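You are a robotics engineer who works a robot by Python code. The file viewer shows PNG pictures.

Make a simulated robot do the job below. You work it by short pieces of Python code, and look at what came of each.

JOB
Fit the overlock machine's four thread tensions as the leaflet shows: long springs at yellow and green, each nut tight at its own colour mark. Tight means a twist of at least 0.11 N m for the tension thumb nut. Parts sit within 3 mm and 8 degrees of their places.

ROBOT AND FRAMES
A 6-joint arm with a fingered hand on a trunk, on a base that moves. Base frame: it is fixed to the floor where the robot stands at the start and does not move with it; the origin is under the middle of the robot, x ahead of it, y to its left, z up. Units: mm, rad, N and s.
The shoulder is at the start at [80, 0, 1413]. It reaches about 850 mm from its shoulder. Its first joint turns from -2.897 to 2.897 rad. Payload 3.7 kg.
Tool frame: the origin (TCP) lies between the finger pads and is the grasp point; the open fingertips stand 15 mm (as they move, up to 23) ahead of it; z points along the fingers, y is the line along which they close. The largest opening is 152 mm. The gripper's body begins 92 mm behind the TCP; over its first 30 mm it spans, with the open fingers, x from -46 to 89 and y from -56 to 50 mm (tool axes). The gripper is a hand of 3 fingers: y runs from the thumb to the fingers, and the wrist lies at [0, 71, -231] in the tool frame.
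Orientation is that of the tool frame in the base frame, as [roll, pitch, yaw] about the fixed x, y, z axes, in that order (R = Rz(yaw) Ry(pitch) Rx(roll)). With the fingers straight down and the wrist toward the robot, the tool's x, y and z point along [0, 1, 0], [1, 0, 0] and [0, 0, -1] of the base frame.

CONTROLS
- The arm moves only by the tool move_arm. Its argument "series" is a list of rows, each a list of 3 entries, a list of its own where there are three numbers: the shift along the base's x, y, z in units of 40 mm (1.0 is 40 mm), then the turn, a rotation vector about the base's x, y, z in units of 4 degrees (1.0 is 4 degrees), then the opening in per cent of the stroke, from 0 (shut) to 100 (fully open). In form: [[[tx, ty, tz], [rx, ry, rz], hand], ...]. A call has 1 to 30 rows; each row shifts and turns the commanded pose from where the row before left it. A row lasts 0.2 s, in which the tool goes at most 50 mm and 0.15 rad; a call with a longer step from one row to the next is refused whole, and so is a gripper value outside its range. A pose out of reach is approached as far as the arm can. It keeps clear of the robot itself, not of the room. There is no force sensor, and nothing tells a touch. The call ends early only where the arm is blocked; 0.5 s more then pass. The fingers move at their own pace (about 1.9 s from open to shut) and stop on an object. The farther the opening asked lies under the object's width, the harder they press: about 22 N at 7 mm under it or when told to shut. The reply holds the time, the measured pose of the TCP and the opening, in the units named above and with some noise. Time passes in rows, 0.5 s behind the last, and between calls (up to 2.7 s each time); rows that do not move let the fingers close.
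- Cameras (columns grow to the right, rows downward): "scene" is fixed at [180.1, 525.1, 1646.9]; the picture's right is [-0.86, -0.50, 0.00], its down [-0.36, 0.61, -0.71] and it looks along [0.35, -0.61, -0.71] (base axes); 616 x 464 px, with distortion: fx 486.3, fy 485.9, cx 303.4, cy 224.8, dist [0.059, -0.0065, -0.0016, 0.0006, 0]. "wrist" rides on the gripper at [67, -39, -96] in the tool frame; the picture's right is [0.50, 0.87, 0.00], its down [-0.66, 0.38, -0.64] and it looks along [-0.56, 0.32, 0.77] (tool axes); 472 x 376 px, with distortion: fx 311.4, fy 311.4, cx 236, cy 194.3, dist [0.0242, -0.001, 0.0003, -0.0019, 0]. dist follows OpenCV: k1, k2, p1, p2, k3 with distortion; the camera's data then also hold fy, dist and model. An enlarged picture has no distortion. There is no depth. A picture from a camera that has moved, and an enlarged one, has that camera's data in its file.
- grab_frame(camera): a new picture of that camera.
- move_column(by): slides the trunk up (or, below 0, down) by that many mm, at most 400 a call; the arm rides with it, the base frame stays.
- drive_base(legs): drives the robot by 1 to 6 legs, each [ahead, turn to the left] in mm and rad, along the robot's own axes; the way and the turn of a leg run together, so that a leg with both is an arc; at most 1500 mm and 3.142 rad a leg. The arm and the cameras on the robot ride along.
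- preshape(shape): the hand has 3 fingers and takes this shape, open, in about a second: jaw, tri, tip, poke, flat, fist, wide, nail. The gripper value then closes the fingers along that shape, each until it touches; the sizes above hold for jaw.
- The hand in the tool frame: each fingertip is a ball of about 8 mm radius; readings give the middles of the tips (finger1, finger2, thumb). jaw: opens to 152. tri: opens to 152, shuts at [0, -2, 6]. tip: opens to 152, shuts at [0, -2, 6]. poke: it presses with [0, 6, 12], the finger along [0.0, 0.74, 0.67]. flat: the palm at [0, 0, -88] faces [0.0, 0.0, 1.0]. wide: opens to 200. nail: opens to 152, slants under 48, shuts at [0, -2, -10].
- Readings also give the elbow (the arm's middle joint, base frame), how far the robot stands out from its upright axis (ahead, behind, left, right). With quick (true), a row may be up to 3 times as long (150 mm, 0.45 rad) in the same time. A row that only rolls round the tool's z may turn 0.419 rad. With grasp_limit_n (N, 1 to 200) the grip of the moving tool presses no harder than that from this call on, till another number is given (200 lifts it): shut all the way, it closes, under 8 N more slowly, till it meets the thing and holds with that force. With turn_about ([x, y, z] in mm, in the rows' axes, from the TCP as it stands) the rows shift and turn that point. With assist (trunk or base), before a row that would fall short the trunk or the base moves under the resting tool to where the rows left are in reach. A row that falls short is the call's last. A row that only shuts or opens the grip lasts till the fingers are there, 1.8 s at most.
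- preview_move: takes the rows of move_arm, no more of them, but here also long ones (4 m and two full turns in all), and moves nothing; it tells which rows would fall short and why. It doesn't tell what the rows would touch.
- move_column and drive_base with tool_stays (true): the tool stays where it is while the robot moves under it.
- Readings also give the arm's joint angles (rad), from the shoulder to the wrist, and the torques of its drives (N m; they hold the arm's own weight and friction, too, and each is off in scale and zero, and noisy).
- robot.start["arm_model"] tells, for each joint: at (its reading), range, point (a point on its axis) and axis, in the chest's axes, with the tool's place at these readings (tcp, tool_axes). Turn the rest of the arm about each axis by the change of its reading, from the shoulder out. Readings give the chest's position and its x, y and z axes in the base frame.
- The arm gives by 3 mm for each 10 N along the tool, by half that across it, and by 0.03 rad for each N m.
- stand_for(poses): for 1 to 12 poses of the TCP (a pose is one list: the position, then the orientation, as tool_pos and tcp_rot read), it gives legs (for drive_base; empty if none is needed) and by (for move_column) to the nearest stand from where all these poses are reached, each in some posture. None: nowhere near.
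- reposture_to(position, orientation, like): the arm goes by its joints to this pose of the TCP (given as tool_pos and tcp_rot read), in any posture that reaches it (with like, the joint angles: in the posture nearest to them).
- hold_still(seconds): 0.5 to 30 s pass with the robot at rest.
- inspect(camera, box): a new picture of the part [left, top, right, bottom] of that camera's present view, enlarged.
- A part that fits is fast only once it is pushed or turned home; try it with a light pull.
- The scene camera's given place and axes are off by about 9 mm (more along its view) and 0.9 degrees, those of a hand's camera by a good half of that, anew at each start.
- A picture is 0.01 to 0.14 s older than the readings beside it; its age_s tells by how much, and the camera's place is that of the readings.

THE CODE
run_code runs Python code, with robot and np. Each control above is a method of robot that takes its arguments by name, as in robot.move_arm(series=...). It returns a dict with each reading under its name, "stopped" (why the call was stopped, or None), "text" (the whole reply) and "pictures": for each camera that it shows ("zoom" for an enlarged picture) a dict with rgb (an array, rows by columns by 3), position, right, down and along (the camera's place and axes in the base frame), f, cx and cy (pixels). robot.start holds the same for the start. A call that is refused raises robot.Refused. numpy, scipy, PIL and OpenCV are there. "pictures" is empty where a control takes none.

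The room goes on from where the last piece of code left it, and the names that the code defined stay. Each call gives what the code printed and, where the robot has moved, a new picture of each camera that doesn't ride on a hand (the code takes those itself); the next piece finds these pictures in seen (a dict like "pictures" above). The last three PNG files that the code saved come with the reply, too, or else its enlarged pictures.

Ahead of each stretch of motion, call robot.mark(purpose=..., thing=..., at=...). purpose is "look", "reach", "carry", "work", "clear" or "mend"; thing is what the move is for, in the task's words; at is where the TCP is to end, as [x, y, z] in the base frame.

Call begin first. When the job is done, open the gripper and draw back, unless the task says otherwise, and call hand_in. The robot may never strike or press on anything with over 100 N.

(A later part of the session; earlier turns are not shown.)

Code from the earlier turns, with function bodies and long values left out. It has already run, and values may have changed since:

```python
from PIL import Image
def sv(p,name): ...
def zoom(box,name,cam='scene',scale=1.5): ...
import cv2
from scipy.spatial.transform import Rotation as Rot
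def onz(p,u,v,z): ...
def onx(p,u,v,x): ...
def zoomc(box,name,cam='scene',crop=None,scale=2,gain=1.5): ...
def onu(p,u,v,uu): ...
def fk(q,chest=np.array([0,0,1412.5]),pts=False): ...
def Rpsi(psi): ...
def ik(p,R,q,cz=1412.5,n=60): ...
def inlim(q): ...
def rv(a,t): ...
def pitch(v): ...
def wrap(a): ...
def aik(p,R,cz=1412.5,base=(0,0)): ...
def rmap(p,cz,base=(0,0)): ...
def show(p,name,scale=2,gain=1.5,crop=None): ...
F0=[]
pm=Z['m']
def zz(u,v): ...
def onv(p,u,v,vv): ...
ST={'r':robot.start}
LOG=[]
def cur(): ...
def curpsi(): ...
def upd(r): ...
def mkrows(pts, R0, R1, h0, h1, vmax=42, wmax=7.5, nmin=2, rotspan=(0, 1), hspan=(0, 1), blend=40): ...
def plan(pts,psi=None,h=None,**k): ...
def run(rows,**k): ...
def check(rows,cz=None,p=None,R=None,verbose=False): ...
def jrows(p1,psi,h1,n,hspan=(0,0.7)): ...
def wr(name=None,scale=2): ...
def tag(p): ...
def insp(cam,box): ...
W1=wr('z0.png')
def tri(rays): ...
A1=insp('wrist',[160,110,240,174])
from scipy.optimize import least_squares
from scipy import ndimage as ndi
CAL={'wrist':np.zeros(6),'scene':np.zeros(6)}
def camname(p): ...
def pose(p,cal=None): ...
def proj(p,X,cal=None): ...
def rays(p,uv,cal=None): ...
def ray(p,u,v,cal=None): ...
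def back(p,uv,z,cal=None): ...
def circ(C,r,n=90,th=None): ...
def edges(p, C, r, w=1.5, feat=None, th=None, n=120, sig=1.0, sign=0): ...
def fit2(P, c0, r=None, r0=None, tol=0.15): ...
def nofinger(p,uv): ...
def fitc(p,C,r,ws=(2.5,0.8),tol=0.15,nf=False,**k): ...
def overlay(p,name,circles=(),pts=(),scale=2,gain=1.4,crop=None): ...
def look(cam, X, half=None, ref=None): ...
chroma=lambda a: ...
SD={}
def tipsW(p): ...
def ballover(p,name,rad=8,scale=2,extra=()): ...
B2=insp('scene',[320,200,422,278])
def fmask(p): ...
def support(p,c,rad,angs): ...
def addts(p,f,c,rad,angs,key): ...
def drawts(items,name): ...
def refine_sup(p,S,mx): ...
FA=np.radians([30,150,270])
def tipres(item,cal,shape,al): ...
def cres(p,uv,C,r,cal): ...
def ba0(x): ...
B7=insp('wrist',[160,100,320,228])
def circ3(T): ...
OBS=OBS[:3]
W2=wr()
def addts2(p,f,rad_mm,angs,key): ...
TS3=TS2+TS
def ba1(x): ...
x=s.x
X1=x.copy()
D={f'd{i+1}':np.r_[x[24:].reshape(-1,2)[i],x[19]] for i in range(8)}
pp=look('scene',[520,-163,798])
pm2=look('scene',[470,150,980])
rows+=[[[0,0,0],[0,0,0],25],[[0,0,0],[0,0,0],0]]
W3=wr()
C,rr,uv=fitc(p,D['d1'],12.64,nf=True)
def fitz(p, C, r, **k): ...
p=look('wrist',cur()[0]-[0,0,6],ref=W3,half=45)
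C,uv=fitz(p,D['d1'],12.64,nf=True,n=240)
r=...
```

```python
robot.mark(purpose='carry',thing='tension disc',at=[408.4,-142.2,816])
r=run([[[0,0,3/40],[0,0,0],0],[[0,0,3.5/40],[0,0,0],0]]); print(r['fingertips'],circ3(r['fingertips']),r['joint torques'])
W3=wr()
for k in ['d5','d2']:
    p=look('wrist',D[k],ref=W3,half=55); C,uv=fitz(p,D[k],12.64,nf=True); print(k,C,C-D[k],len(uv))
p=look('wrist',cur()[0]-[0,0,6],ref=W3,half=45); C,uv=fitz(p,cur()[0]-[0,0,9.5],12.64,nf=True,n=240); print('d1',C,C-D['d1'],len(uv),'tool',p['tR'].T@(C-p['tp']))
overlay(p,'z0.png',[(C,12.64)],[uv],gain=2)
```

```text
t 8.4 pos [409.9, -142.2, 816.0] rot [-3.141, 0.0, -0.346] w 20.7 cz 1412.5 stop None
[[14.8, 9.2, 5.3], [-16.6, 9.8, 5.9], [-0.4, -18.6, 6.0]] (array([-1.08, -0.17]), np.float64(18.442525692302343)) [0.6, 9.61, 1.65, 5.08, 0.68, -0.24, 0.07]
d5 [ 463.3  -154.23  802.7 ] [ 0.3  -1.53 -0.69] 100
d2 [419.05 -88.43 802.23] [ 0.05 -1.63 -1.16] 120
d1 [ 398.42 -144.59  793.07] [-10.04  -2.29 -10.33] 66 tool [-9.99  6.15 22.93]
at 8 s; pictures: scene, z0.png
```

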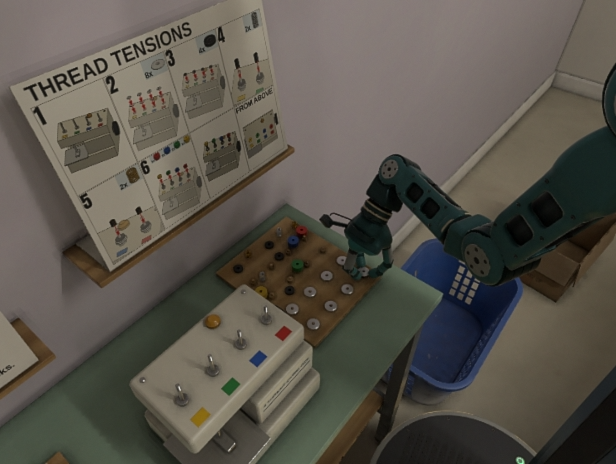

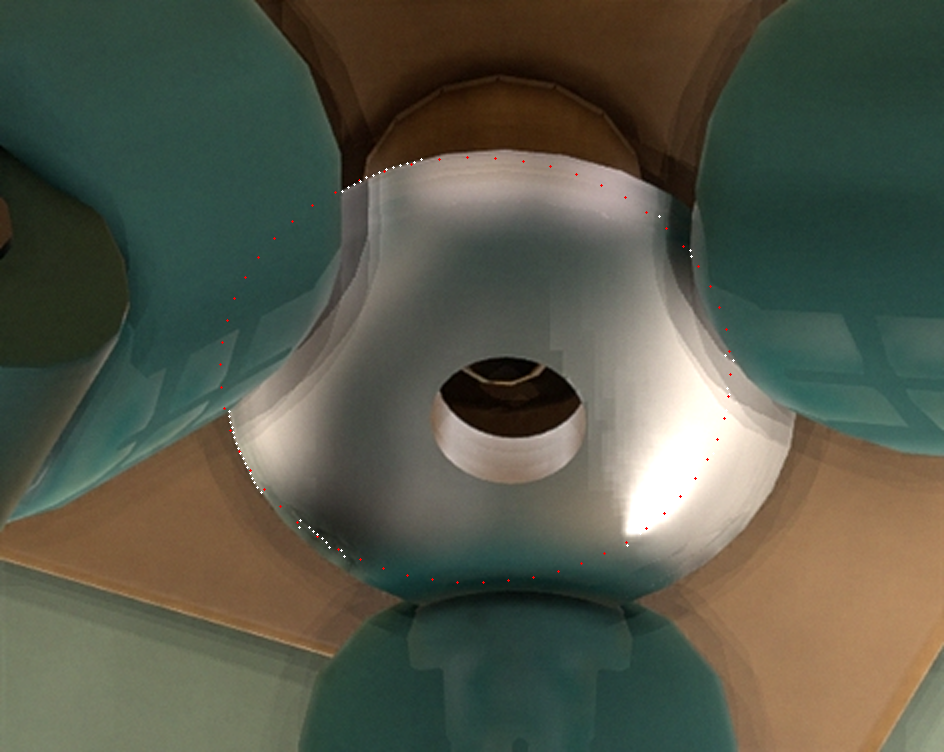

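```python
def camtool(p): 
    Rc=np.array([p['right'],p['down'],p['along']]).T
    return p['tR'].T@(p['position']-p['tp']), p['tR'].T@Rc
for nm,q in [('F0',F0[0]),('W1',W1),('A1',A1),('B6',None),('W2',W2),('B7',B7),('W3',W3),('p',p),('new',wr()),('new',wr())]:
    if q is None: continue
    a,b=camtool(q); print(nm,q['position'],a,b[:,2]*1000,b[:,0]*1000,q['cx'],q['cy'],q['f'],q['age_s'])
```

```text
F0 [ 381.1 -278.1 1018.7] [ 66.05 -38.46 -96.18] [-557.29  322.74  764.97] [499.46 866.3   -1.65] 736.2 545.2 983.8 0.092
W1 [ 496.5 -147.3  941.3] [ 66.83 -37.97 -96.29] [-558.54  322.1   764.38] [500.1  865.94   0.41] 236.0 194.3 311.4 0.101
A1 [ 496.5 -147.3  941.3] [ 66.83 -37.97 -96.29] [-558.54  322.1   764.38] [500.1  865.94   0.41] 447.1 495.3 1833.4 0.101
W2 [ 484.2 -130.4  918.7] [ 67.19 -37.34 -98.39] [-555.74  320.85  766.95] [499.84 866.21  -0.09] 236.0 194.3 311.4 0.092
B7 [ 484.2 -130.4  918.7] [ 67.19 -37.34 -98.39] [-555.74  320.85  766.95] [499.84 866.21  -0.09] 223.8 277.1 917.3 0.092
W3 [ 485.1 -131.3  912.3] [ 67.05 -35.81 -96.28] [-556.21  324.38  765.11] [499.95 866.07  -3.81] 236.0 194.3 311.4 0.088
p [ 485.1 -131.3  912.3] [ 67.05 -35.81 -96.28] [-556.21  324.38  765.11] [499.95 866.07  -3.81] 246.0 349.6 1634.7 0.088
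new [ 485.1 -131.3  912.3] [ 67.05 -35.81 -96.28] [-556.21  324.38  765.11] [499.95 866.07  -3.81] 236.0 194.3 311.4 0.088
new [ 485.1 -131.3  912.3] [ 67.05 -35.81 -96.28] [-556.21  324.38  765.11] [499.95 866.07  -3.81] 236.0 194.3 311.4 0.088
at 8 s; pictures: none, as the robot has not moved
```

```python
Mp=np.array([67.0,-38.7,-96.2]); c40,s40=np.cos(np.radians(40)),np.sin(np.radians(40)); e_=np.array([np.cos(np.radians(30)),-0.5,0])
MR=np.array([[0.5,np.sqrt(.75),0],-e_*c40+[0,0,-s40],-e_*s40+[0,0,c40]]).T
def camname(p): return p.get('cam') or ('scene' if abs(p['position'][2]-1646.9)<1 else 'wrist')
def orth(R):
    u,_,vt=np.linalg.svd(R); return u@vt
def fuse(p):
    # tool pose from the reading and the picture's own camera pose
    Rc=orth(np.array([p['right'],p['down'],p['along']],float).T)@MR.T
    R=orth(Rc+p['tR']); t=(np.array(p['position'])-Rc@Mp+p['tp'])/2
    return t,R
def pose(p,cal=None):
    cal=CAL if cal is None else cal; c=cal[camname(p)]
    if camname(p)=='scene': R=orth(np.array([p['right'],p['down'],p['along']],float).T); o=np.array(p['position'],float)
    else:
        t,Rt=toolpose(p,cal); o=t+Rt@Mp; R=Rt@MR
    return o+R@c[:3], R@Rot.from_rotvec(c[3:]/1000).as_matrix()
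POSE={}
def pkey(p): return tuple(p['tp'])
def toolpose(p,cal=None):
    k=pkey(p)
    if k not in POSE:
        if camname(p)=='scene': return p['tp'],p['tR']
        POSE[k]=fuse(p)
    t,R=POSE[k]
    if cal is not None and k in cal:
        d=cal[k]; return t+d[:3],Rot.from_rotvec(d[3:]/1000).as_matrix()@R
    return t,R
def tipsW(p):
    t,R=toolpose(p); return t+p['tips']@R.T
for q in [F0[0],W1,W2,W3]: print(q['tp'],toolpose(q)[0])
def tipres(item,cal,shape,al,drho=0):
    p,f,S,key=item; lam,mu,Rr,e=shape; tp,tR=toolpose(p,cal)
    rad=np.array([np.cos(FA[f]),np.sin(FA[f]),0]); ez=np.array([0,0,1.])
    a=ez*np.cos(al)-rad*np.sin(al); b=-rad*np.cos(al)-ez*np.sin(al)
    rho=np.hypot(p['tips'][:,0],p['tips'][:,1]).mean()+drho; t=rad*rho+ez*p['tips'][:,2].mean()
    c=tp+tR@(t+a*lam+b*mu); a=tR@a
    Q=np.array([q for q,d in S]); Dd=np.array([d for q,d in S]); n_=len(Q)
    o,Dr=rays(p,np.r_[Q,Q+Dd[:,::-1]*[-5,5],Q+Dd*5],cal)
    n=np.cross(Dr[:n_],Dr[n_:2*n_]); n/=np.linalg.norm(n,axis=1)[:,None]; n*=np.sign((n*Dr[2*n_:]).sum(1))[:,None]
    na=n@a; res=n@(c-o)+(Rr-e)*np.sqrt(np.maximum(0,1-na**2))+e
    return np.where(na<-0.03,0,res)
# this pose: neighbours and the held disc
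for k in ['d5','d2']:
    q=look('wrist',D[k],ref=W3,half=55); C,rr,uv=fitc(q,D[k],12.64,nf=True); OBS.append((k,q,uv))
HP=look('wrist',toolpose(W3)[0]-[0,0,8],ref=W3,half=45); C,rr,HUV=fitc(HP,toolpose(W3)[0]-[0,0,8],12.64,nf=True,n=240); print(C,rr,len(HUV)); overlay(HP,'z0.png',[(C,rr)],[HUV],gain=2)
HS=look('scene',cur()[0]-[0,0,8]); C,rr,HSUV=fitc(HS,C,12.64,nf=True,tol=0.3); print(C,rr,len(HSUV)); overlay(HS,'z1.png',[(C,rr)],[HSUV])
keys=[pkey(q) for q in [F0[0],W1,W2,W3]]
def ba2(x):
    cal={'wrist':x[0:6],'scene':x[6:12]}; shape=x[12:16]; als=x[16:19]; zd,rd=x[19:21]; H=x[21:24]; XY=x[24:40].reshape(-1,2); dP=x[40:64].reshape(-1,6); dr=x[64:67]; R=[]
    for k,d in zip(keys,dP): cal[k]=d; R.append(d/[.5,.5,.5,1.5,1.5,1.5])
    R+=[x[0:3]/[4,4,12],x[3:6]/7,x[6:9]/[7,7,20],x[9:12]/12,[(shape[1])/1.0,(shape[0])/2,(shape[3]-7)/2,(als[0]-0.0)/0.3,(als[1]-0.7)/0.3,(als[2]-0.8)/0.3],dr/0.3,(H[:2]-[-0.5,0])/0.5]
    for al in als: R.append([(shape[0]*np.cos(al)-shape[1]*np.sin(al)+(shape[2]-shape[3])*abs(np.sin(al))+shape[3]-8.5)/1.0])
    for it in TS3: R.append(tipres(it,cal,shape,als[it[3]],dr[it[3]])/0.6)
    for j,(k,p,uv) in enumerate(OBS+list(SD.values())):
        i=int(k[1])-1; R.append(cres(p,uv[::4],np.r_[XY[i],zd],rd,cal)/(0.1 if camname(p)=='wrist' else 0.3))
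    t,Rt=toolpose(HP,cal); R.append(cres(HP,HUV[::4],t+Rt@H,rd,cal)/0.1); R.append(cres(HS,HSUV[::2],t+Rt@H,rd,cal)/0.3)
    return np.concatenate(R)
s=least_squares(ba2,np.r_[X1[:21],0,0,8,X1[24:40],np.zeros(27)],loss='soft_l1'); x=s.x
sd=np.sqrt(np.diag(np.linalg.inv(s.jac.T@s.jac)))
print(x[:6],sd[:6]); print(x[6:12],sd[6:12]); print(x[12:24],sd[12:24]); print(x[24:40].reshape(-1,2),sd[24:26]); print(x[40:64].reshape(-1,6),x[64:],s.cost)
```

```text
[ 419.6 -344.1  922.5] [ 419.81 -344.62  922.56]
[ 420.9 -160.4  844.9] [ 420.57 -160.72  845.05]
[ 408.1 -142.   820.4] [ 408.02 -142.66  821.44]
[ 409.9 -142.2  816. ] [ 409.39 -143.75  816.1 ]
[ 407.87 -142.63  808.1 ] 12.930562346482901 89
[ 408.21 -143.1   808.1 ] 13.335453677248251 41
[ -0.97   8.16 -14.02   8.22  -0.42  -4.3 ] [0.31 0.46 1.39 1.88 1.97 1.54]
[ 4.84 -1.38 36.77 -1.09  5.94  6.79] [3.22 2.87 9.63 2.55 2.83 2.15]
[ -1.91  -0.42  10.29   9.08  -0.27   0.61   0.95 803.69  12.57  -1.29   0.24   6.91] [0.64 0.53 0.18 0.73 0.31 0.18 0.16 0.64 0.12 0.13 0.14 0.57]
[[ 408.51 -142.44]
 [ 418.9   -87.25]
 [ 429.2   -32.2 ]
 [ 439.54   22.95]
 [ 462.71 -152.76]
 [ 473.07  -97.47]
 [ 483.33  -42.32]
 [ 493.72   12.81]] [0.45 0.39]
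[[ 0.    0.   -0.    0.    0.   -0.  ]
 [ 0.82 -0.3  -0.28 -1.26  0.44  1.21]
 [-0.   -0.11  0.24 -0.08  0.18  0.16]
 [-0.73  0.61  0.03  2.78 -2.22 -1.68]] [-0.07 -0.06  0.05] 69.56323186565137
at 8 s; pictures: z0.png, z1.png
```

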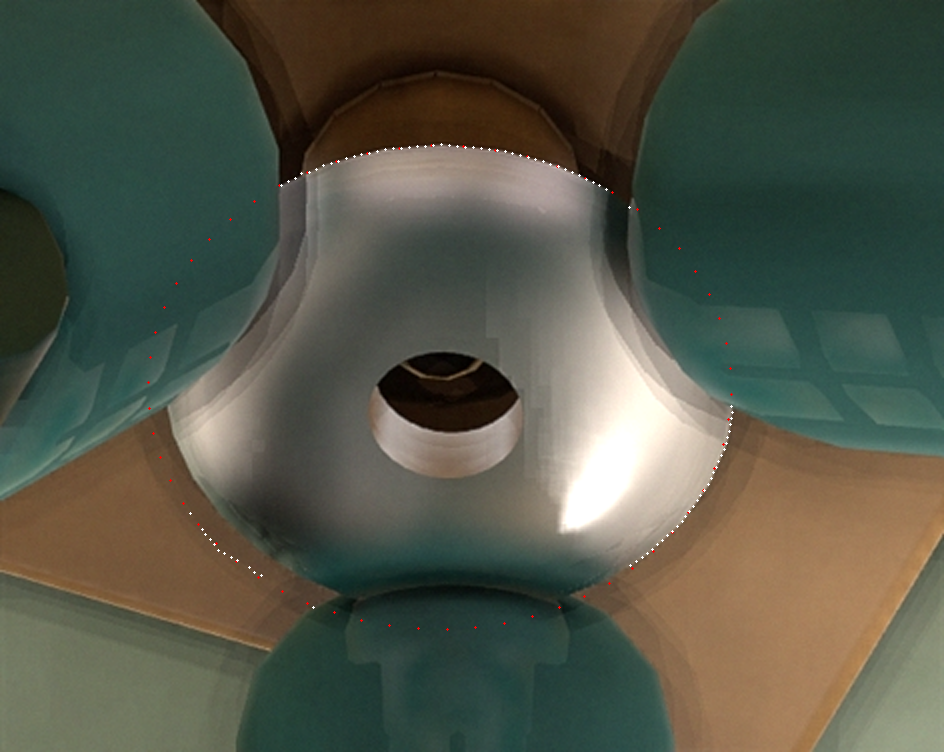

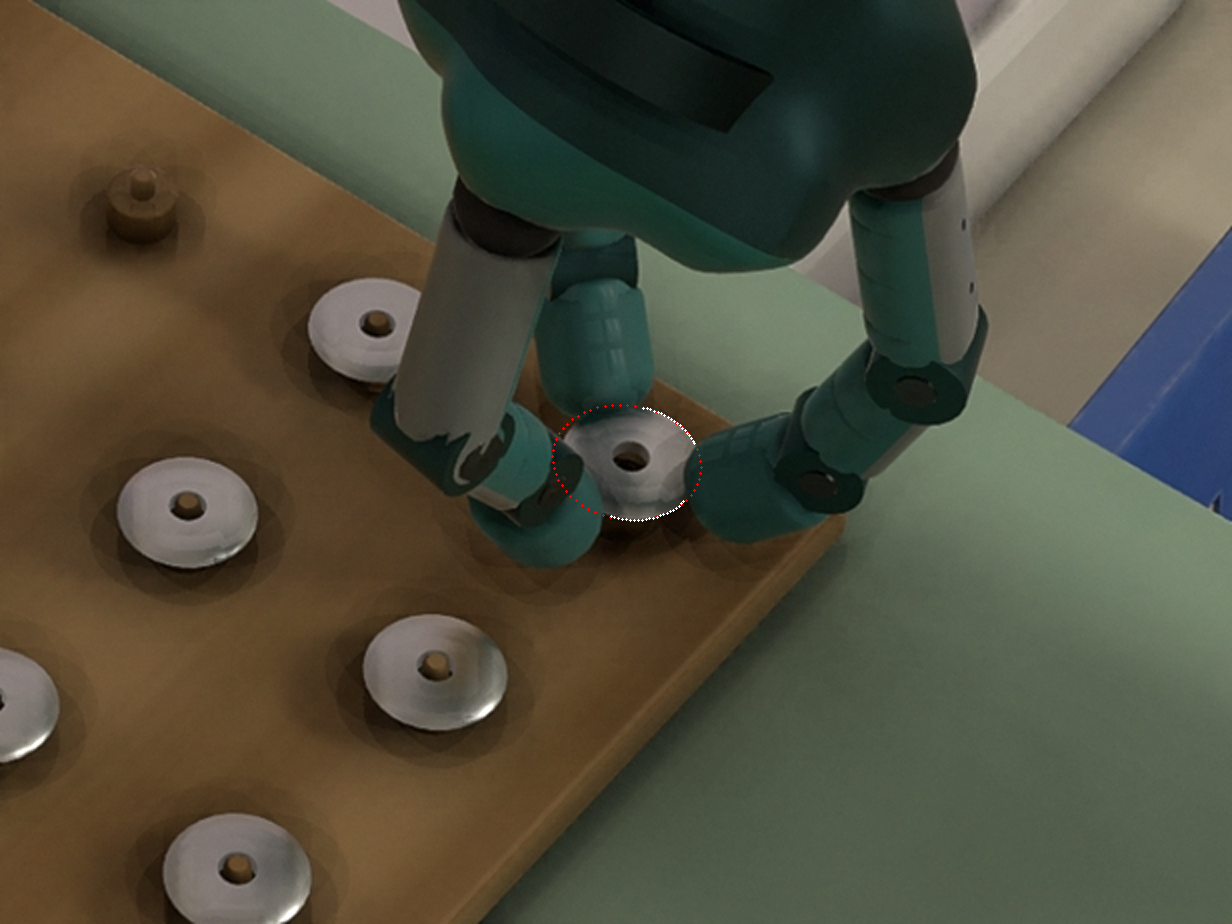

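```python
CAL['wrist']=x[:6].copy(); CAL['scene']=x[6:12].copy(); X2=x.copy()
chroma=lambda a:100*np.log((ndi.gaussian_filter(a[...,2],1)+3)/(ndi.gaussian_filter(a[...,0],1)+3))
t,Rt=toolpose(HP)
C,rr,HUV=fitc(HP,t+Rt@[-0.5,0,8.5],12.6,nf=True,n=240,feat=chroma,sign=-1,ws=(1.5,0.6),tol=0.1); print(C,rr,len(HUV)); overlay(HP,'z0.png',[(C,rr)],[HUV],gain=2)
C,rr,HSUV=fitc(HS,C,12.6,nf=True,tol=0.25,ws=(1.5,0.8),sign=-1); print(C,rr,len(HSUV)); overlay(HS,'z1.png',[(C,rr)],[HSUV])
s=least_squares(ba2,x,loss='soft_l1'); x=s.x
sd=np.sqrt(np.diag(np.linalg.inv(s.jac.T@s.jac)))
print(x[:6],sd[:6]); print(x[6:12],sd[6:12]); print(x[12:24],sd[12:24]); print(x[24:40].reshape(-1,2),sd[24:26]); print(x[40:64].reshape(-1,6),x[64:],s.cost)
```

```text
[ 407.59 -143.44  807.6 ] 12.35369356275999 85
[ 408.5  -143.91  807.6 ] 13.260987492367788 41
[ -1.12   7.7  -14.52   4.88   0.47  -4.06] [0.28 0.46 1.47 1.83 1.81 1.46]
[ 6.64 -1.75 34.37 -1.11  4.09  8.65] [ 3.3   2.89 10.24  2.55  2.85  2.14]
[ -1.97  -0.5   10.33   9.08  -0.19   0.61   0.94 803.64  12.59  -1.38   0.47   7.79] [0.66 0.54 0.18 0.74 0.29 0.17 0.15 0.65 0.12 0.13 0.12 0.55]
[[ 408.55 -142.41]
 [ 418.98  -87.11]
 [ 429.32  -31.98]
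 [ 439.71   23.23]
 [ 462.91 -152.73]
 [ 473.29  -97.41]
 [ 483.61  -42.19]
 [ 494.06   13.  ]] [0.45 0.39]
[[ 0.    0.    0.   -0.    0.    0.  ]
 [ 0.88 -0.31 -0.37 -0.58 -0.29  1.12]
 [-0.02 -0.11  0.13  0.45 -0.66  0.04]
 [-0.66  0.63  0.19  0.33  0.84 -1.32]] [-0.05 -0.04  0.04] 56.64347878713681
at 8 s; pictures: z0.png, z1.png
```

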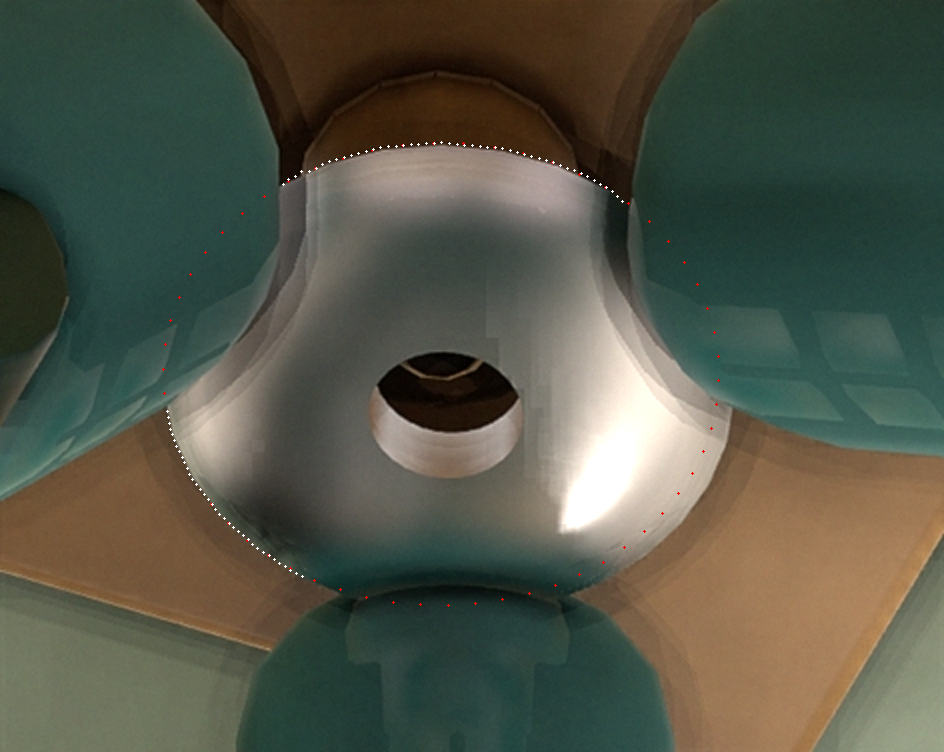

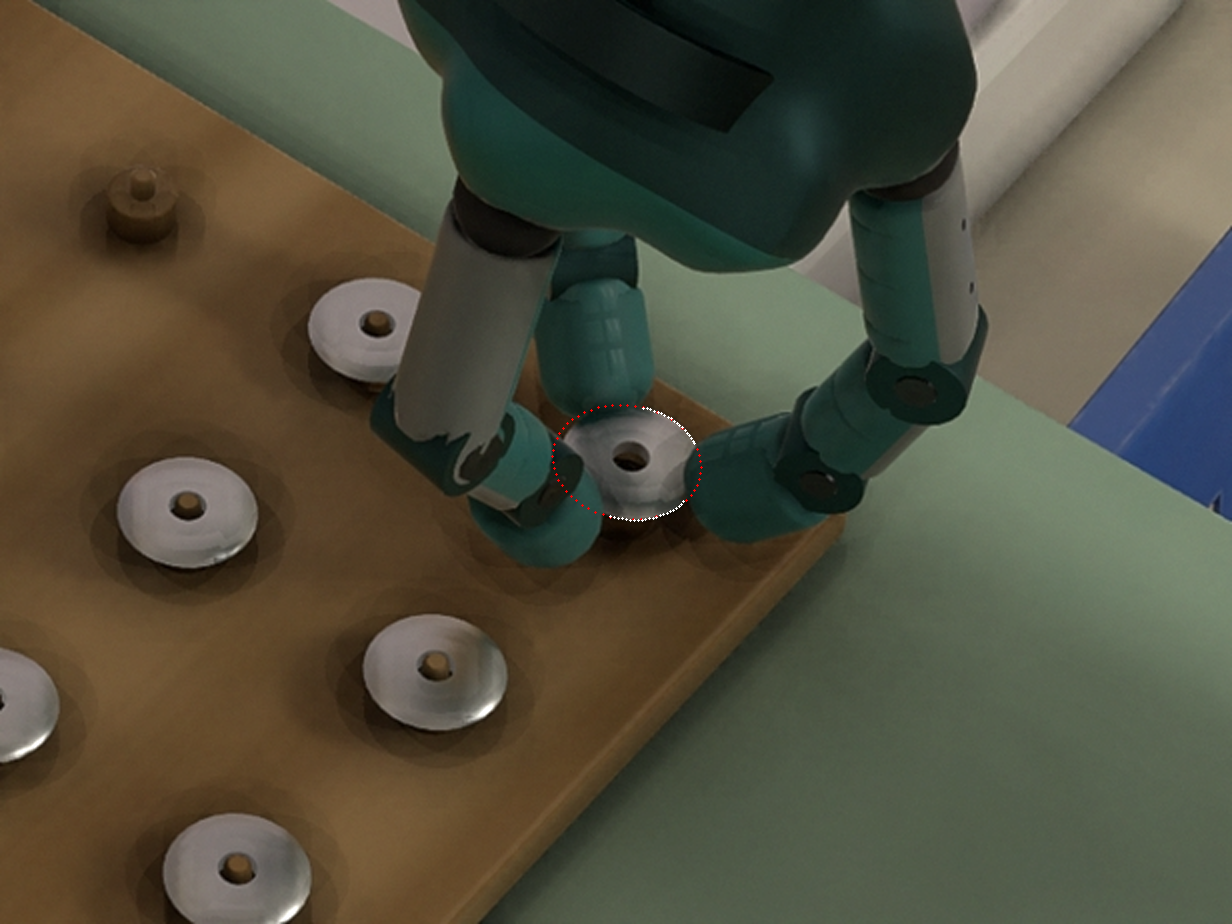

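```python
def frame(n):
    n=np.array(n,float)/np.linalg.norm(n); a=np.array([1.,0,0]); a=a-n*(a@n); a/=np.linalg.norm(a); return np.c_[a,np.cross(n,a),n]
def circ3d(C,n,dz,r,th):
    F=frame(n); return np.array(C)+np.c_[r*np.cos(th),r*np.sin(th),dz+0*th]@F.T
def prep(p,mode):
    c=p.setdefault('_c',{})
    if mode not in c:
        a=p['rgb'].astype(float)
        if mode=='rgb': a=np.sqrt(a+4)*16
        elif mode=='chroma': a=chroma(a)[...,None]
        elif mode=='both': a=np.dstack([np.sqrt(a+4)*16,2.0*chroma(a)])
        c[mode]=ndi.gaussian_filter(a,(0.9,0.9,0))
    return c[mode]
def search(p,A,B,mode='rgb',sign=0,m=41):
    a=prep(p,mode); H,Wd=a.shape[:2]; t=np.linspace(0,1,m)
    q=A[:,None,:]+(B-A)[:,None,:]*t[None,:,None]; Ln=np.linalg.norm(B-A,axis=1)
    v=np.stack([ndi.map_coordinates(a[...,c],[q[...,1],q[...,0]],order=1,mode='nearest') for c in range(a.shape[2])],-1)
    g=np.gradient(v,axis=1)*((m-1)/Ln)[:,None,None]
    g=np.linalg.norm(g,axis=2) if sign==0 else sign*g.sum(2)/np.sqrt(g.shape[2])
    g=ndi.gaussian_filter1d(g,1.0,axis=1); i=np.argmax(g,1); ok=(i>0)&(i<m-1); i=np.clip(i,1,m-2); j=np.arange(len(A))
    den=g[j,i-1]-2*g[j,i]+g[j,i+1]; o=np.where(den<0,0.5*(g[j,i-1]-g[j,i+1])/np.minimum(den,-1e-9),0)
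    uv=A+(B-A)*((i+o)/(m-1))[:,None]
    ok&=(np.minimum(A,B).min(1)>1)&(np.maximum(A,B)[:,0]<Wd-2)&(np.maximum(A,B)[:,1]<H-2)
    return uv,g[j,i],ok
def camaz(p,C):
    o,_=pose(p); return np.arctan2(o[1]-C[1],o[0]-C[0])
def cedges(p,C,n,cs,w):
    # cs: dict(dz,r,arcs in degrees from the side that faces the camera,...)
    th=np.concatenate([np.arange(a,b,cs.get('step',3.)) for a,b in cs.get('arcs',[(0,360)])]); th=np.radians(th)+camaz(p,C)
    w=min(w,cs.get('wmax',9))
    uv,g,ok=search(p,proj(p,circ3d(C,n,cs['dz'],cs['r']-w,th)),proj(p,circ3d(C,n,cs['dz'],cs['r']+w,th)),cs.get('mode','rgb'),cs.get('sign',0))
    ok&=g>cs.get('gmin',2.0)
    if cs.get('nf',False) and ok.any(): ok&=nofinger(p,uv)
    return uv[ok]
def cres3(p,uv,C,n,dz,r,cal=None):
    if len(uv)==0: return np.zeros(0)
    o,d=rays(p,uv,cal); n=np.array(n)/np.linalg.norm(n); c=C+n*dz
    X=o+d*(((c-o)@n)/(d@n))[:,None]; return np.linalg.norm(X-c,axis=1)-r
def track(views,C0,ws=(1.5,0.8,0.4),tilt=True,n0=(0,0),sp=(2,2,2),st=0.15,sig=0.06,extra=None):
    # views: list of (picture, circles)
    x=np.r_[C0,n0]; x0=x.copy(); S=np.r_[sp,[st if tilt else 1e-4]*2]
    for w in ws:
        E=[(p,cs,cedges(p,x[:3],[x[3],x[4],1],cs,w*(1 if camname(p)=='wrist' else 1.8))) for p,css in views for cs in css]
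        def f(x,sc):
            R=[cres3(p,uv,x[:3],[x[3],x[4],1],cs['dz'],cs['r'])/(sig*(1 if camname(p)=='wrist' else 2.5)) for p,cs,uv in E]
            R=np.concatenate(R); R=np.sign(R)*sc*np.sqrt(np.log1p((R/sc)**2))
            return np.r_[R*0.5,(x-x0)/S]
        for sc in (w/sig/2,w/sig/5,1.0):
            s=least_squares(f,x,args=(max(sc,1.0),),x_scale=[1,1,1,.1,.1]); x=s.x
    info=[(len(uv),int((np.abs(cres3(p,uv,x[:3],[x[3],x[4],1],cs['dz'],cs['r']))<(0.12 if camname(p)=='wrist' else 0.3)).sum())) for p,cs,uv in E]
    return x,E,info,np.sqrt(np.diag(np.linalg.inv(s.jac.T@s.jac)))
def drawfit(p,x,E,name=None,scale=2,gain=1.6,img=None):
    a=overlay(p,None,scale=scale,gain=gain) if img is None else img
    for q,cs,uv in E:
        if q is not p: continue
        for z in proj(p,circ3d(x[:3],[x[3],x[4],1],cs['dz'],cs['r'],np.arange(48)*np.pi/24)): cv2.circle(a,tuple(int(round(v)) for v in (z+.5)*scale-.5),1,(255,0,0),-1)
        rs=np.abs(cres3(p,uv,x[:3],[x[3],x[4],1],cs['dz'],cs['r']))
        for z,e in zip(uv,rs): cv2.circle(a,tuple(int(round(v)) for v in (z+.5)*scale-.5),1,(0,255,0) if e<0.12 else (255,255,0),-1)
    if name: Image.fromarray(a).save(name)
    return a
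CAL['wrist']=x[:6].copy(); CAL['scene']=x[6:12].copy(); X2=x.copy()
D={f'd{i+1}':np.r_[x[24:40].reshape(-1,2)[i],x[19]] for i in range(8)}
RD=12.55
# the hole's geometry from a level disc
k,q,uv=OBS[3]; C,rr,_=fitc(q,D['d1'],RD,nf=True); o,_=pose(q); C=o+(C-o)*RD/rr
print(C)
for dz in (1.0,1.5,2.0):
    C2,r2,uv=fitc(q,C+[0,0,dz],3.3,ws=(0.6,0.3),tol=0.06); print(dz,C2-C,r2,len(uv))
overlay(q,'z0.png',[(C2,r2)],[uv],scale=3)
```

```text
[ 408.83 -142.27  803.97]
1.0 [-0.46 -0.08  1.  ] 3.3752421788608165 101
1.5 [-0.15 -0.03  1.5 ] 3.362297050251263 101
2.0 [0.15 0.03 2.  ] 3.3492330238112205 102
at 8 s; pictures: z0.png
```

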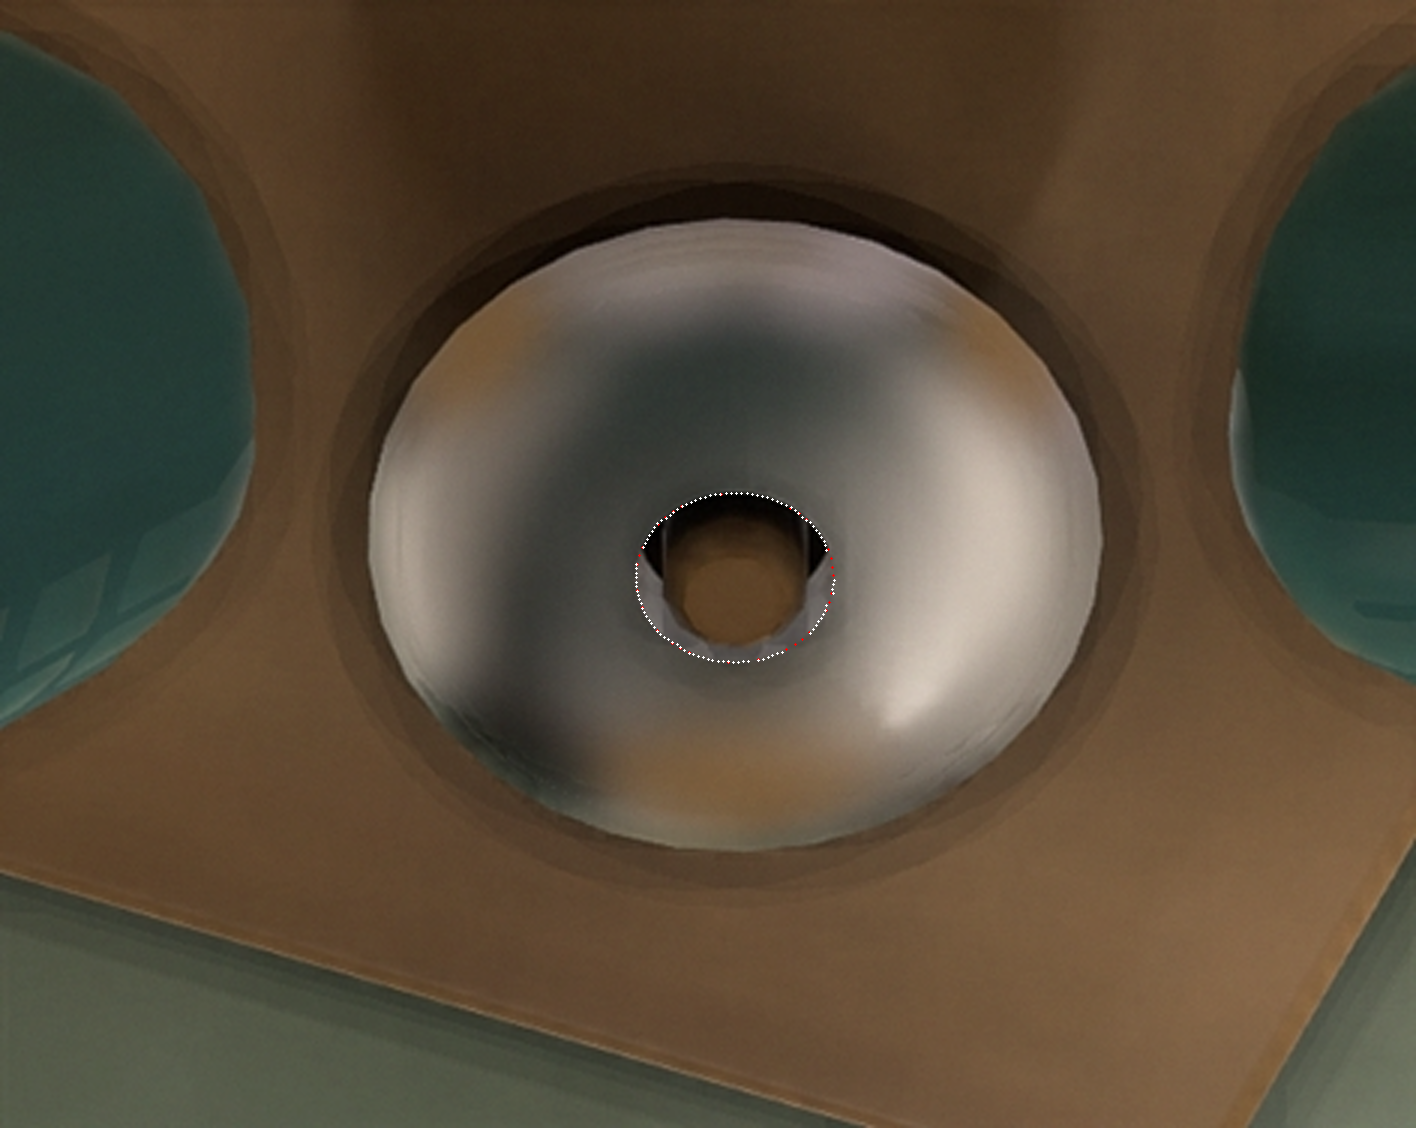

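```python
DISC=[dict(dz=0,r=RD,arcs=[(-28,28),(95,150),(210,265)],mode='both',nf=True,step=2),
      dict(dz=1.75,r=3.355,wmax=0.7,step=4),dict(dz=-1.3,r=3.355,arcs=[(130,231)],wmax=0.6,step=4)]
DISCS=[dict(dz=0,r=RD,mode='rgb',nf=True,step=4,sign=-1)]
t,Rt=toolpose(HP)
xx,E,info,sd=track([(HP,DISC)],t+Rt@[-0.8,0.2,8]); print(xx,info,sd,'tool',Rt.T@(xx[:3]-t),'tilt deg',np.degrees(xx[3:])); drawfit(HP,xx,E,'z0.png')
xx,E,info,sd=track([(HP,DISC),(HS,DISCS)],xx[:3],n0=xx[3:]); print(xx,info,sd,'tool',Rt.T@(xx[:3]-t),'tilt deg',np.degrees(xx[3:])); drawfit(HS,xx,E,'z1.png')
```

```text
[ 408.82 -143.49  809.76   -0.03    0.05] [(82, 82), (85, 73), (26, 0)] [0.21 0.04 0.3  0.01 0.  ] tool [-0.64 -0.06  6.33] tilt deg [-1.62  2.79]
[ 407.62 -143.72  808.08    0.      0.06] [(81, 70), (84, 74), (16, 0), (39, 31)] [0.07 0.03 0.1  0.   0.  ] tool [-1.68  0.56  8.01] tilt deg [0.11 3.32]
at 8 s; pictures: z0.png, z1.png
```

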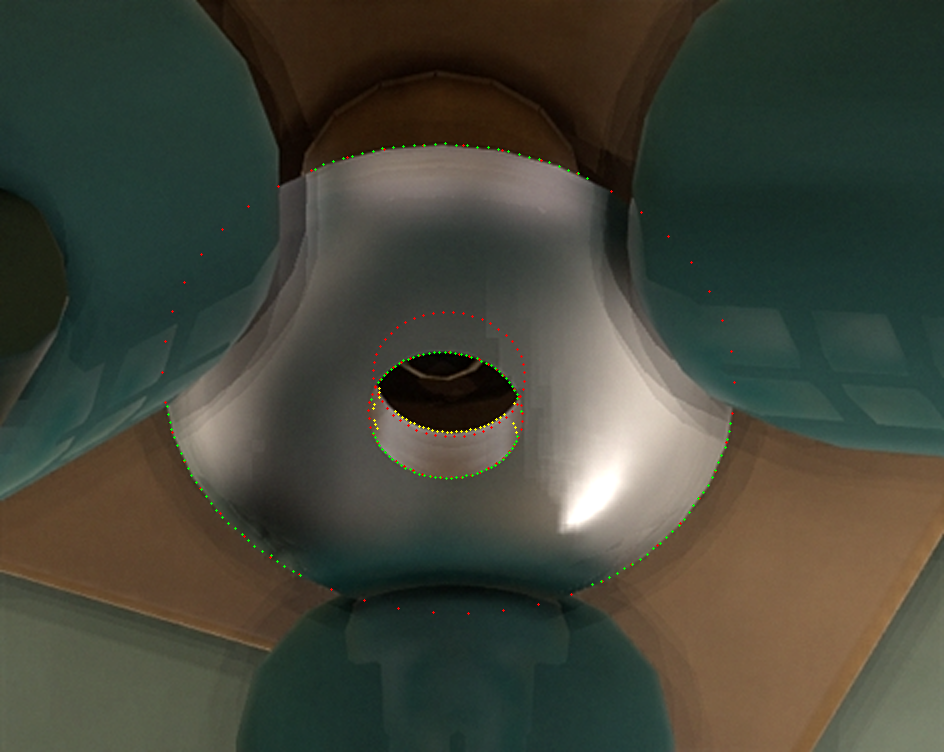

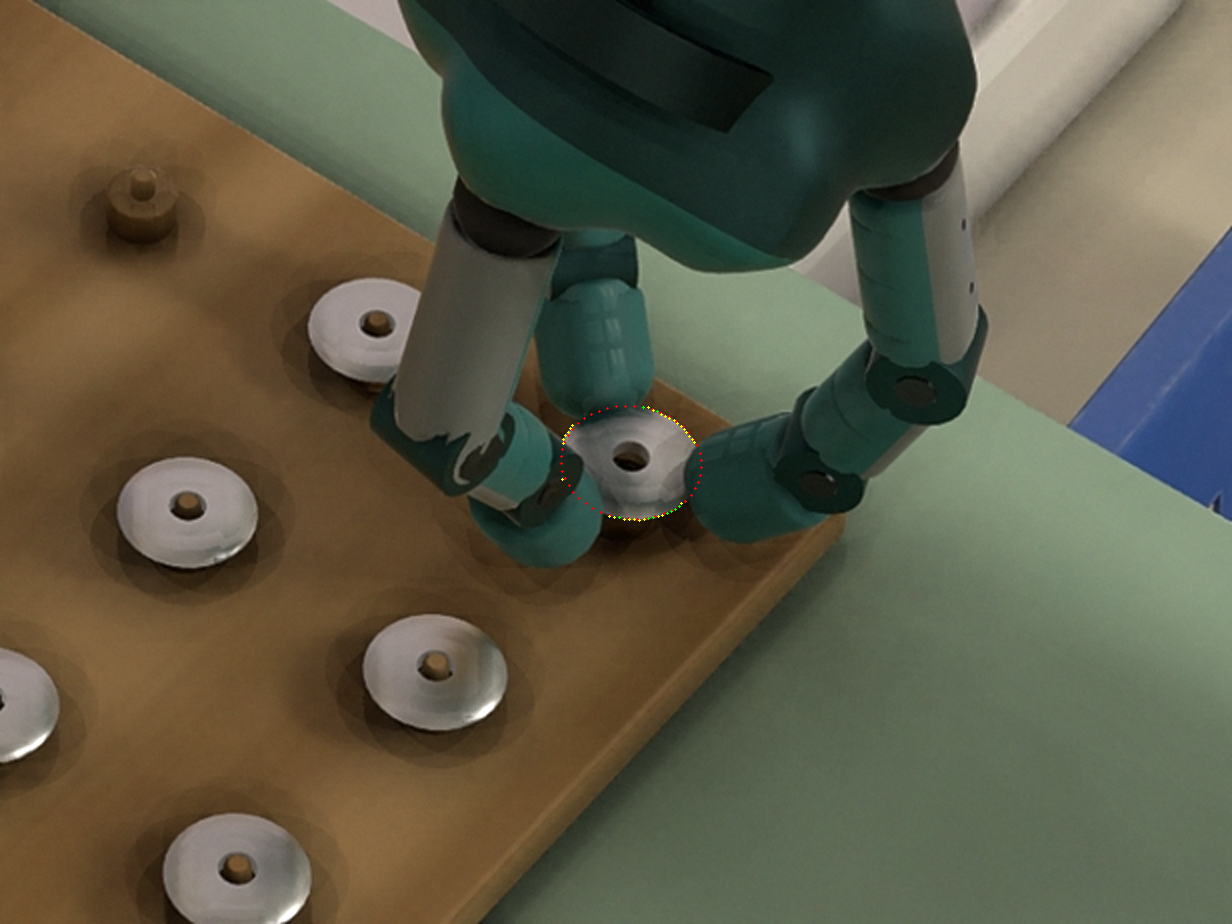

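```python
DISC[2]['dz']=-1.62
u_=D['d5']-D['d1']+D['d8']-D['d4']; v_=D['d4']-D['d1']+D['d8']-D['d5']; print(np.degrees(np.arctan2(u_[1],u_[0])),np.degrees(np.arctan2(-v_[0],v_[1])))
a=np.radians(-10.7); U=np.array([np.cos(a),np.sin(a),0]); V=np.array([-np.sin(a),np.cos(a),0])
P=onz(pm,*zz(850,470),785); print('base corner',P,P@U,P@V)
for q in [(851,410),(818,290),(781,205),(527,20)]:
    Q=onv(pm,*zz(*q),P@V); print(Q,Q@U)
COL={'y':((257,514),(235,455)),'g':((387,389),(373,327)),'b':((508,276),(499,223)),'r':((618,171),(615,117))}
SE={}
for k,(c,tq) in COL.items():
    for z in (955,):
        C=onz(pm,*zz(*c),z); o,d=ray(pm,*zz(*tq)); tt=(C[:2]-o[:2])@d[:2]/(d[:2]@d[:2]); print(k,C,o+d*tt); SE[k]=C
for cz in [1412,1445,1478]:
    for k in 'rbgy':
        for z in (975,1040): print(cz,k,z,rmap([SE[k][0],SE[k][1],z],cz))
    for k in ['d1','d4','d5','d8']: print(cz,k,'   ',rmap(D[k]+[0,0,6],cz))
    print('           ',''.join('|' if k%90==0 else ' ' for k in range(-180,181,10)))
```

```text
-10.7038941563041 -10.648934819375839
base corner [370.03 125.92 785.  ] 340.21741082398927 192.4316529353924
[370.8  125.77 835.39] 340.9968189304981
[388.53 122.42 906.94] 359.0453722862577
[406.55 119.02 946.87] 377.3844487311183
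[537.67  94.24 947.09] 510.82270777256326
y [494.88 311.22 955.  ] [494.71 310.95 995.63]
g [484.96 254.21 955.  ] [484.4  253.54 995.69]
b [474.12 197.46 955.  ] [474.03 197.38 989.38]
r [463.97 140.69 955.  ] [463.27 140.15 989.13]
1412 r 975 ...########.########.................
1412 r 1040 .....#####...#####...................
1412 b 975 ...########..########................
1412 b 1040 .....######..######..................
1412 g 975 ...#########..########...............
1412 g 1040 .....#######..#######................
1412 y 975 .###########..###########.#         .
1412 y 1040 ....########..########...............
1412 d1     #######.############..........#######
1412 d4     #########.#############..........####
1412 d5     #######.###############    ##########
1412 d8     #########.###############     #######
            |        |        |        |        |
1445 r 975 ..#########.#########................
1445 r 1040 ....######...######..................
1445 b 975 ..#########..#########...............
1445 b 1040 ....#######..#######.................
1445 g 975 ..##########..##########.............
1445 g 1040 ....########..########...............
1445 y 975  ###########..###########            
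1445 y 1040 ...#########..#########.....      ...
1445 d1     ####BB#.#B###########################
1445 d4     #######B#.#BB########################
1445 d5     ####BB#.#BB########            ######
1445 d8     ######BB#.#BB########             ###
            |        |        |        |        |
1478 r 975 .##########.##########...............
1478 r 1040 ...########.########.................
1478 b 975 .##########..##########..............
1478 b 1040 ...########..########................
1478 g 975 ############.#############.#     #.##
1478 g 1040 ...#########..########...............
1478 y 975    #########..##########             
1478 y 1040 ############..#############         #
1478 d1     ###BBB#.#BB###########      #########
1478 d4     ######BB#.#BBB##########       ######
1478 d5     ###BBB#.#BBB####                  ###
1478 d8      ####BBB#.#BBBB####                  
            |        |        |        |        |
at 8 s; pictures: none, as the robot has not moved
```

```python
def cur():
    r=ST['r']; k=tuple(np.array(r['tool_pos'],float))
    return POSE.get(k,None) or (np.array(r['tool_pos'],float),Rot.from_euler('xyz',r['tcp_rot']).as_matrix())
def tag(p):
    r=ST['r']; p['tp']=np.array(r['tool_pos'],float); p['tR']=Rot.from_euler('xyz',r['tcp_rot']).as_matrix(); p['tips']=np.array(r['fingertips']); p['w']=r['gripper_width']; p['t']=r['time_s']
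    if camname(p)=='wrist': toolpose(p)
    return p
p0=cur()[0]
rows=plan([p0+[0,0,70],[440,10,1035],[463.5,140.3,1026]],psi=-20,blend=70); print(len(rows),check(rows))
robot.mark(purpose='carry',thing='tension disc',at=[463.5,140.3,965])
r=run(rows); print(r['fingertips'])
W4=wr('z0.png'); print(cur()[0])
HP=look('wrist',cur()[0]-[0,0,8],ref=W4,half=45); t,Rt=toolpose(HP)
xx,E,info,sd=track([(HP,DISC)],t+Rt@[-0.64,0,6.3]); print(xx,info,sd,'tool',Rt.T@(xx[:3]-t),'tilt deg',np.degrees(xx[3:])); drawfit(HP,xx,E,'z1.png')
CP=look('wrist',SE['r']+[0,0,15],ref=W4); show(CP,'z2.png')
```

```text
12 [ 0.25  0.17  0.08  0.04  0.01 -0.01 -0.03 -0.02  0.02  0.09  0.14  0.16]
t 10.1 pos [427.6, -52.0, 973.0] rot [3.139, 0.001, -0.347] w 21.8 cz 1412.5 stop None
[[14.8, 9.2, 5.3], [-16.6, 9.8, 5.9], [-0.5, -17.8, 6.0]]
[427.45 -52.3  973.43]
[426.69 -52.39 966.79  -0.05   0.02] [(80, 75), (85, 76), (26, 26)] [0.18 0.04 0.26 0.   0.  ] tool [-0.68  0.33  6.64] tilt deg [-3.11  1.3 ]
at 10 s; pictures: scene, z0.png, z1.png, z2.png
```

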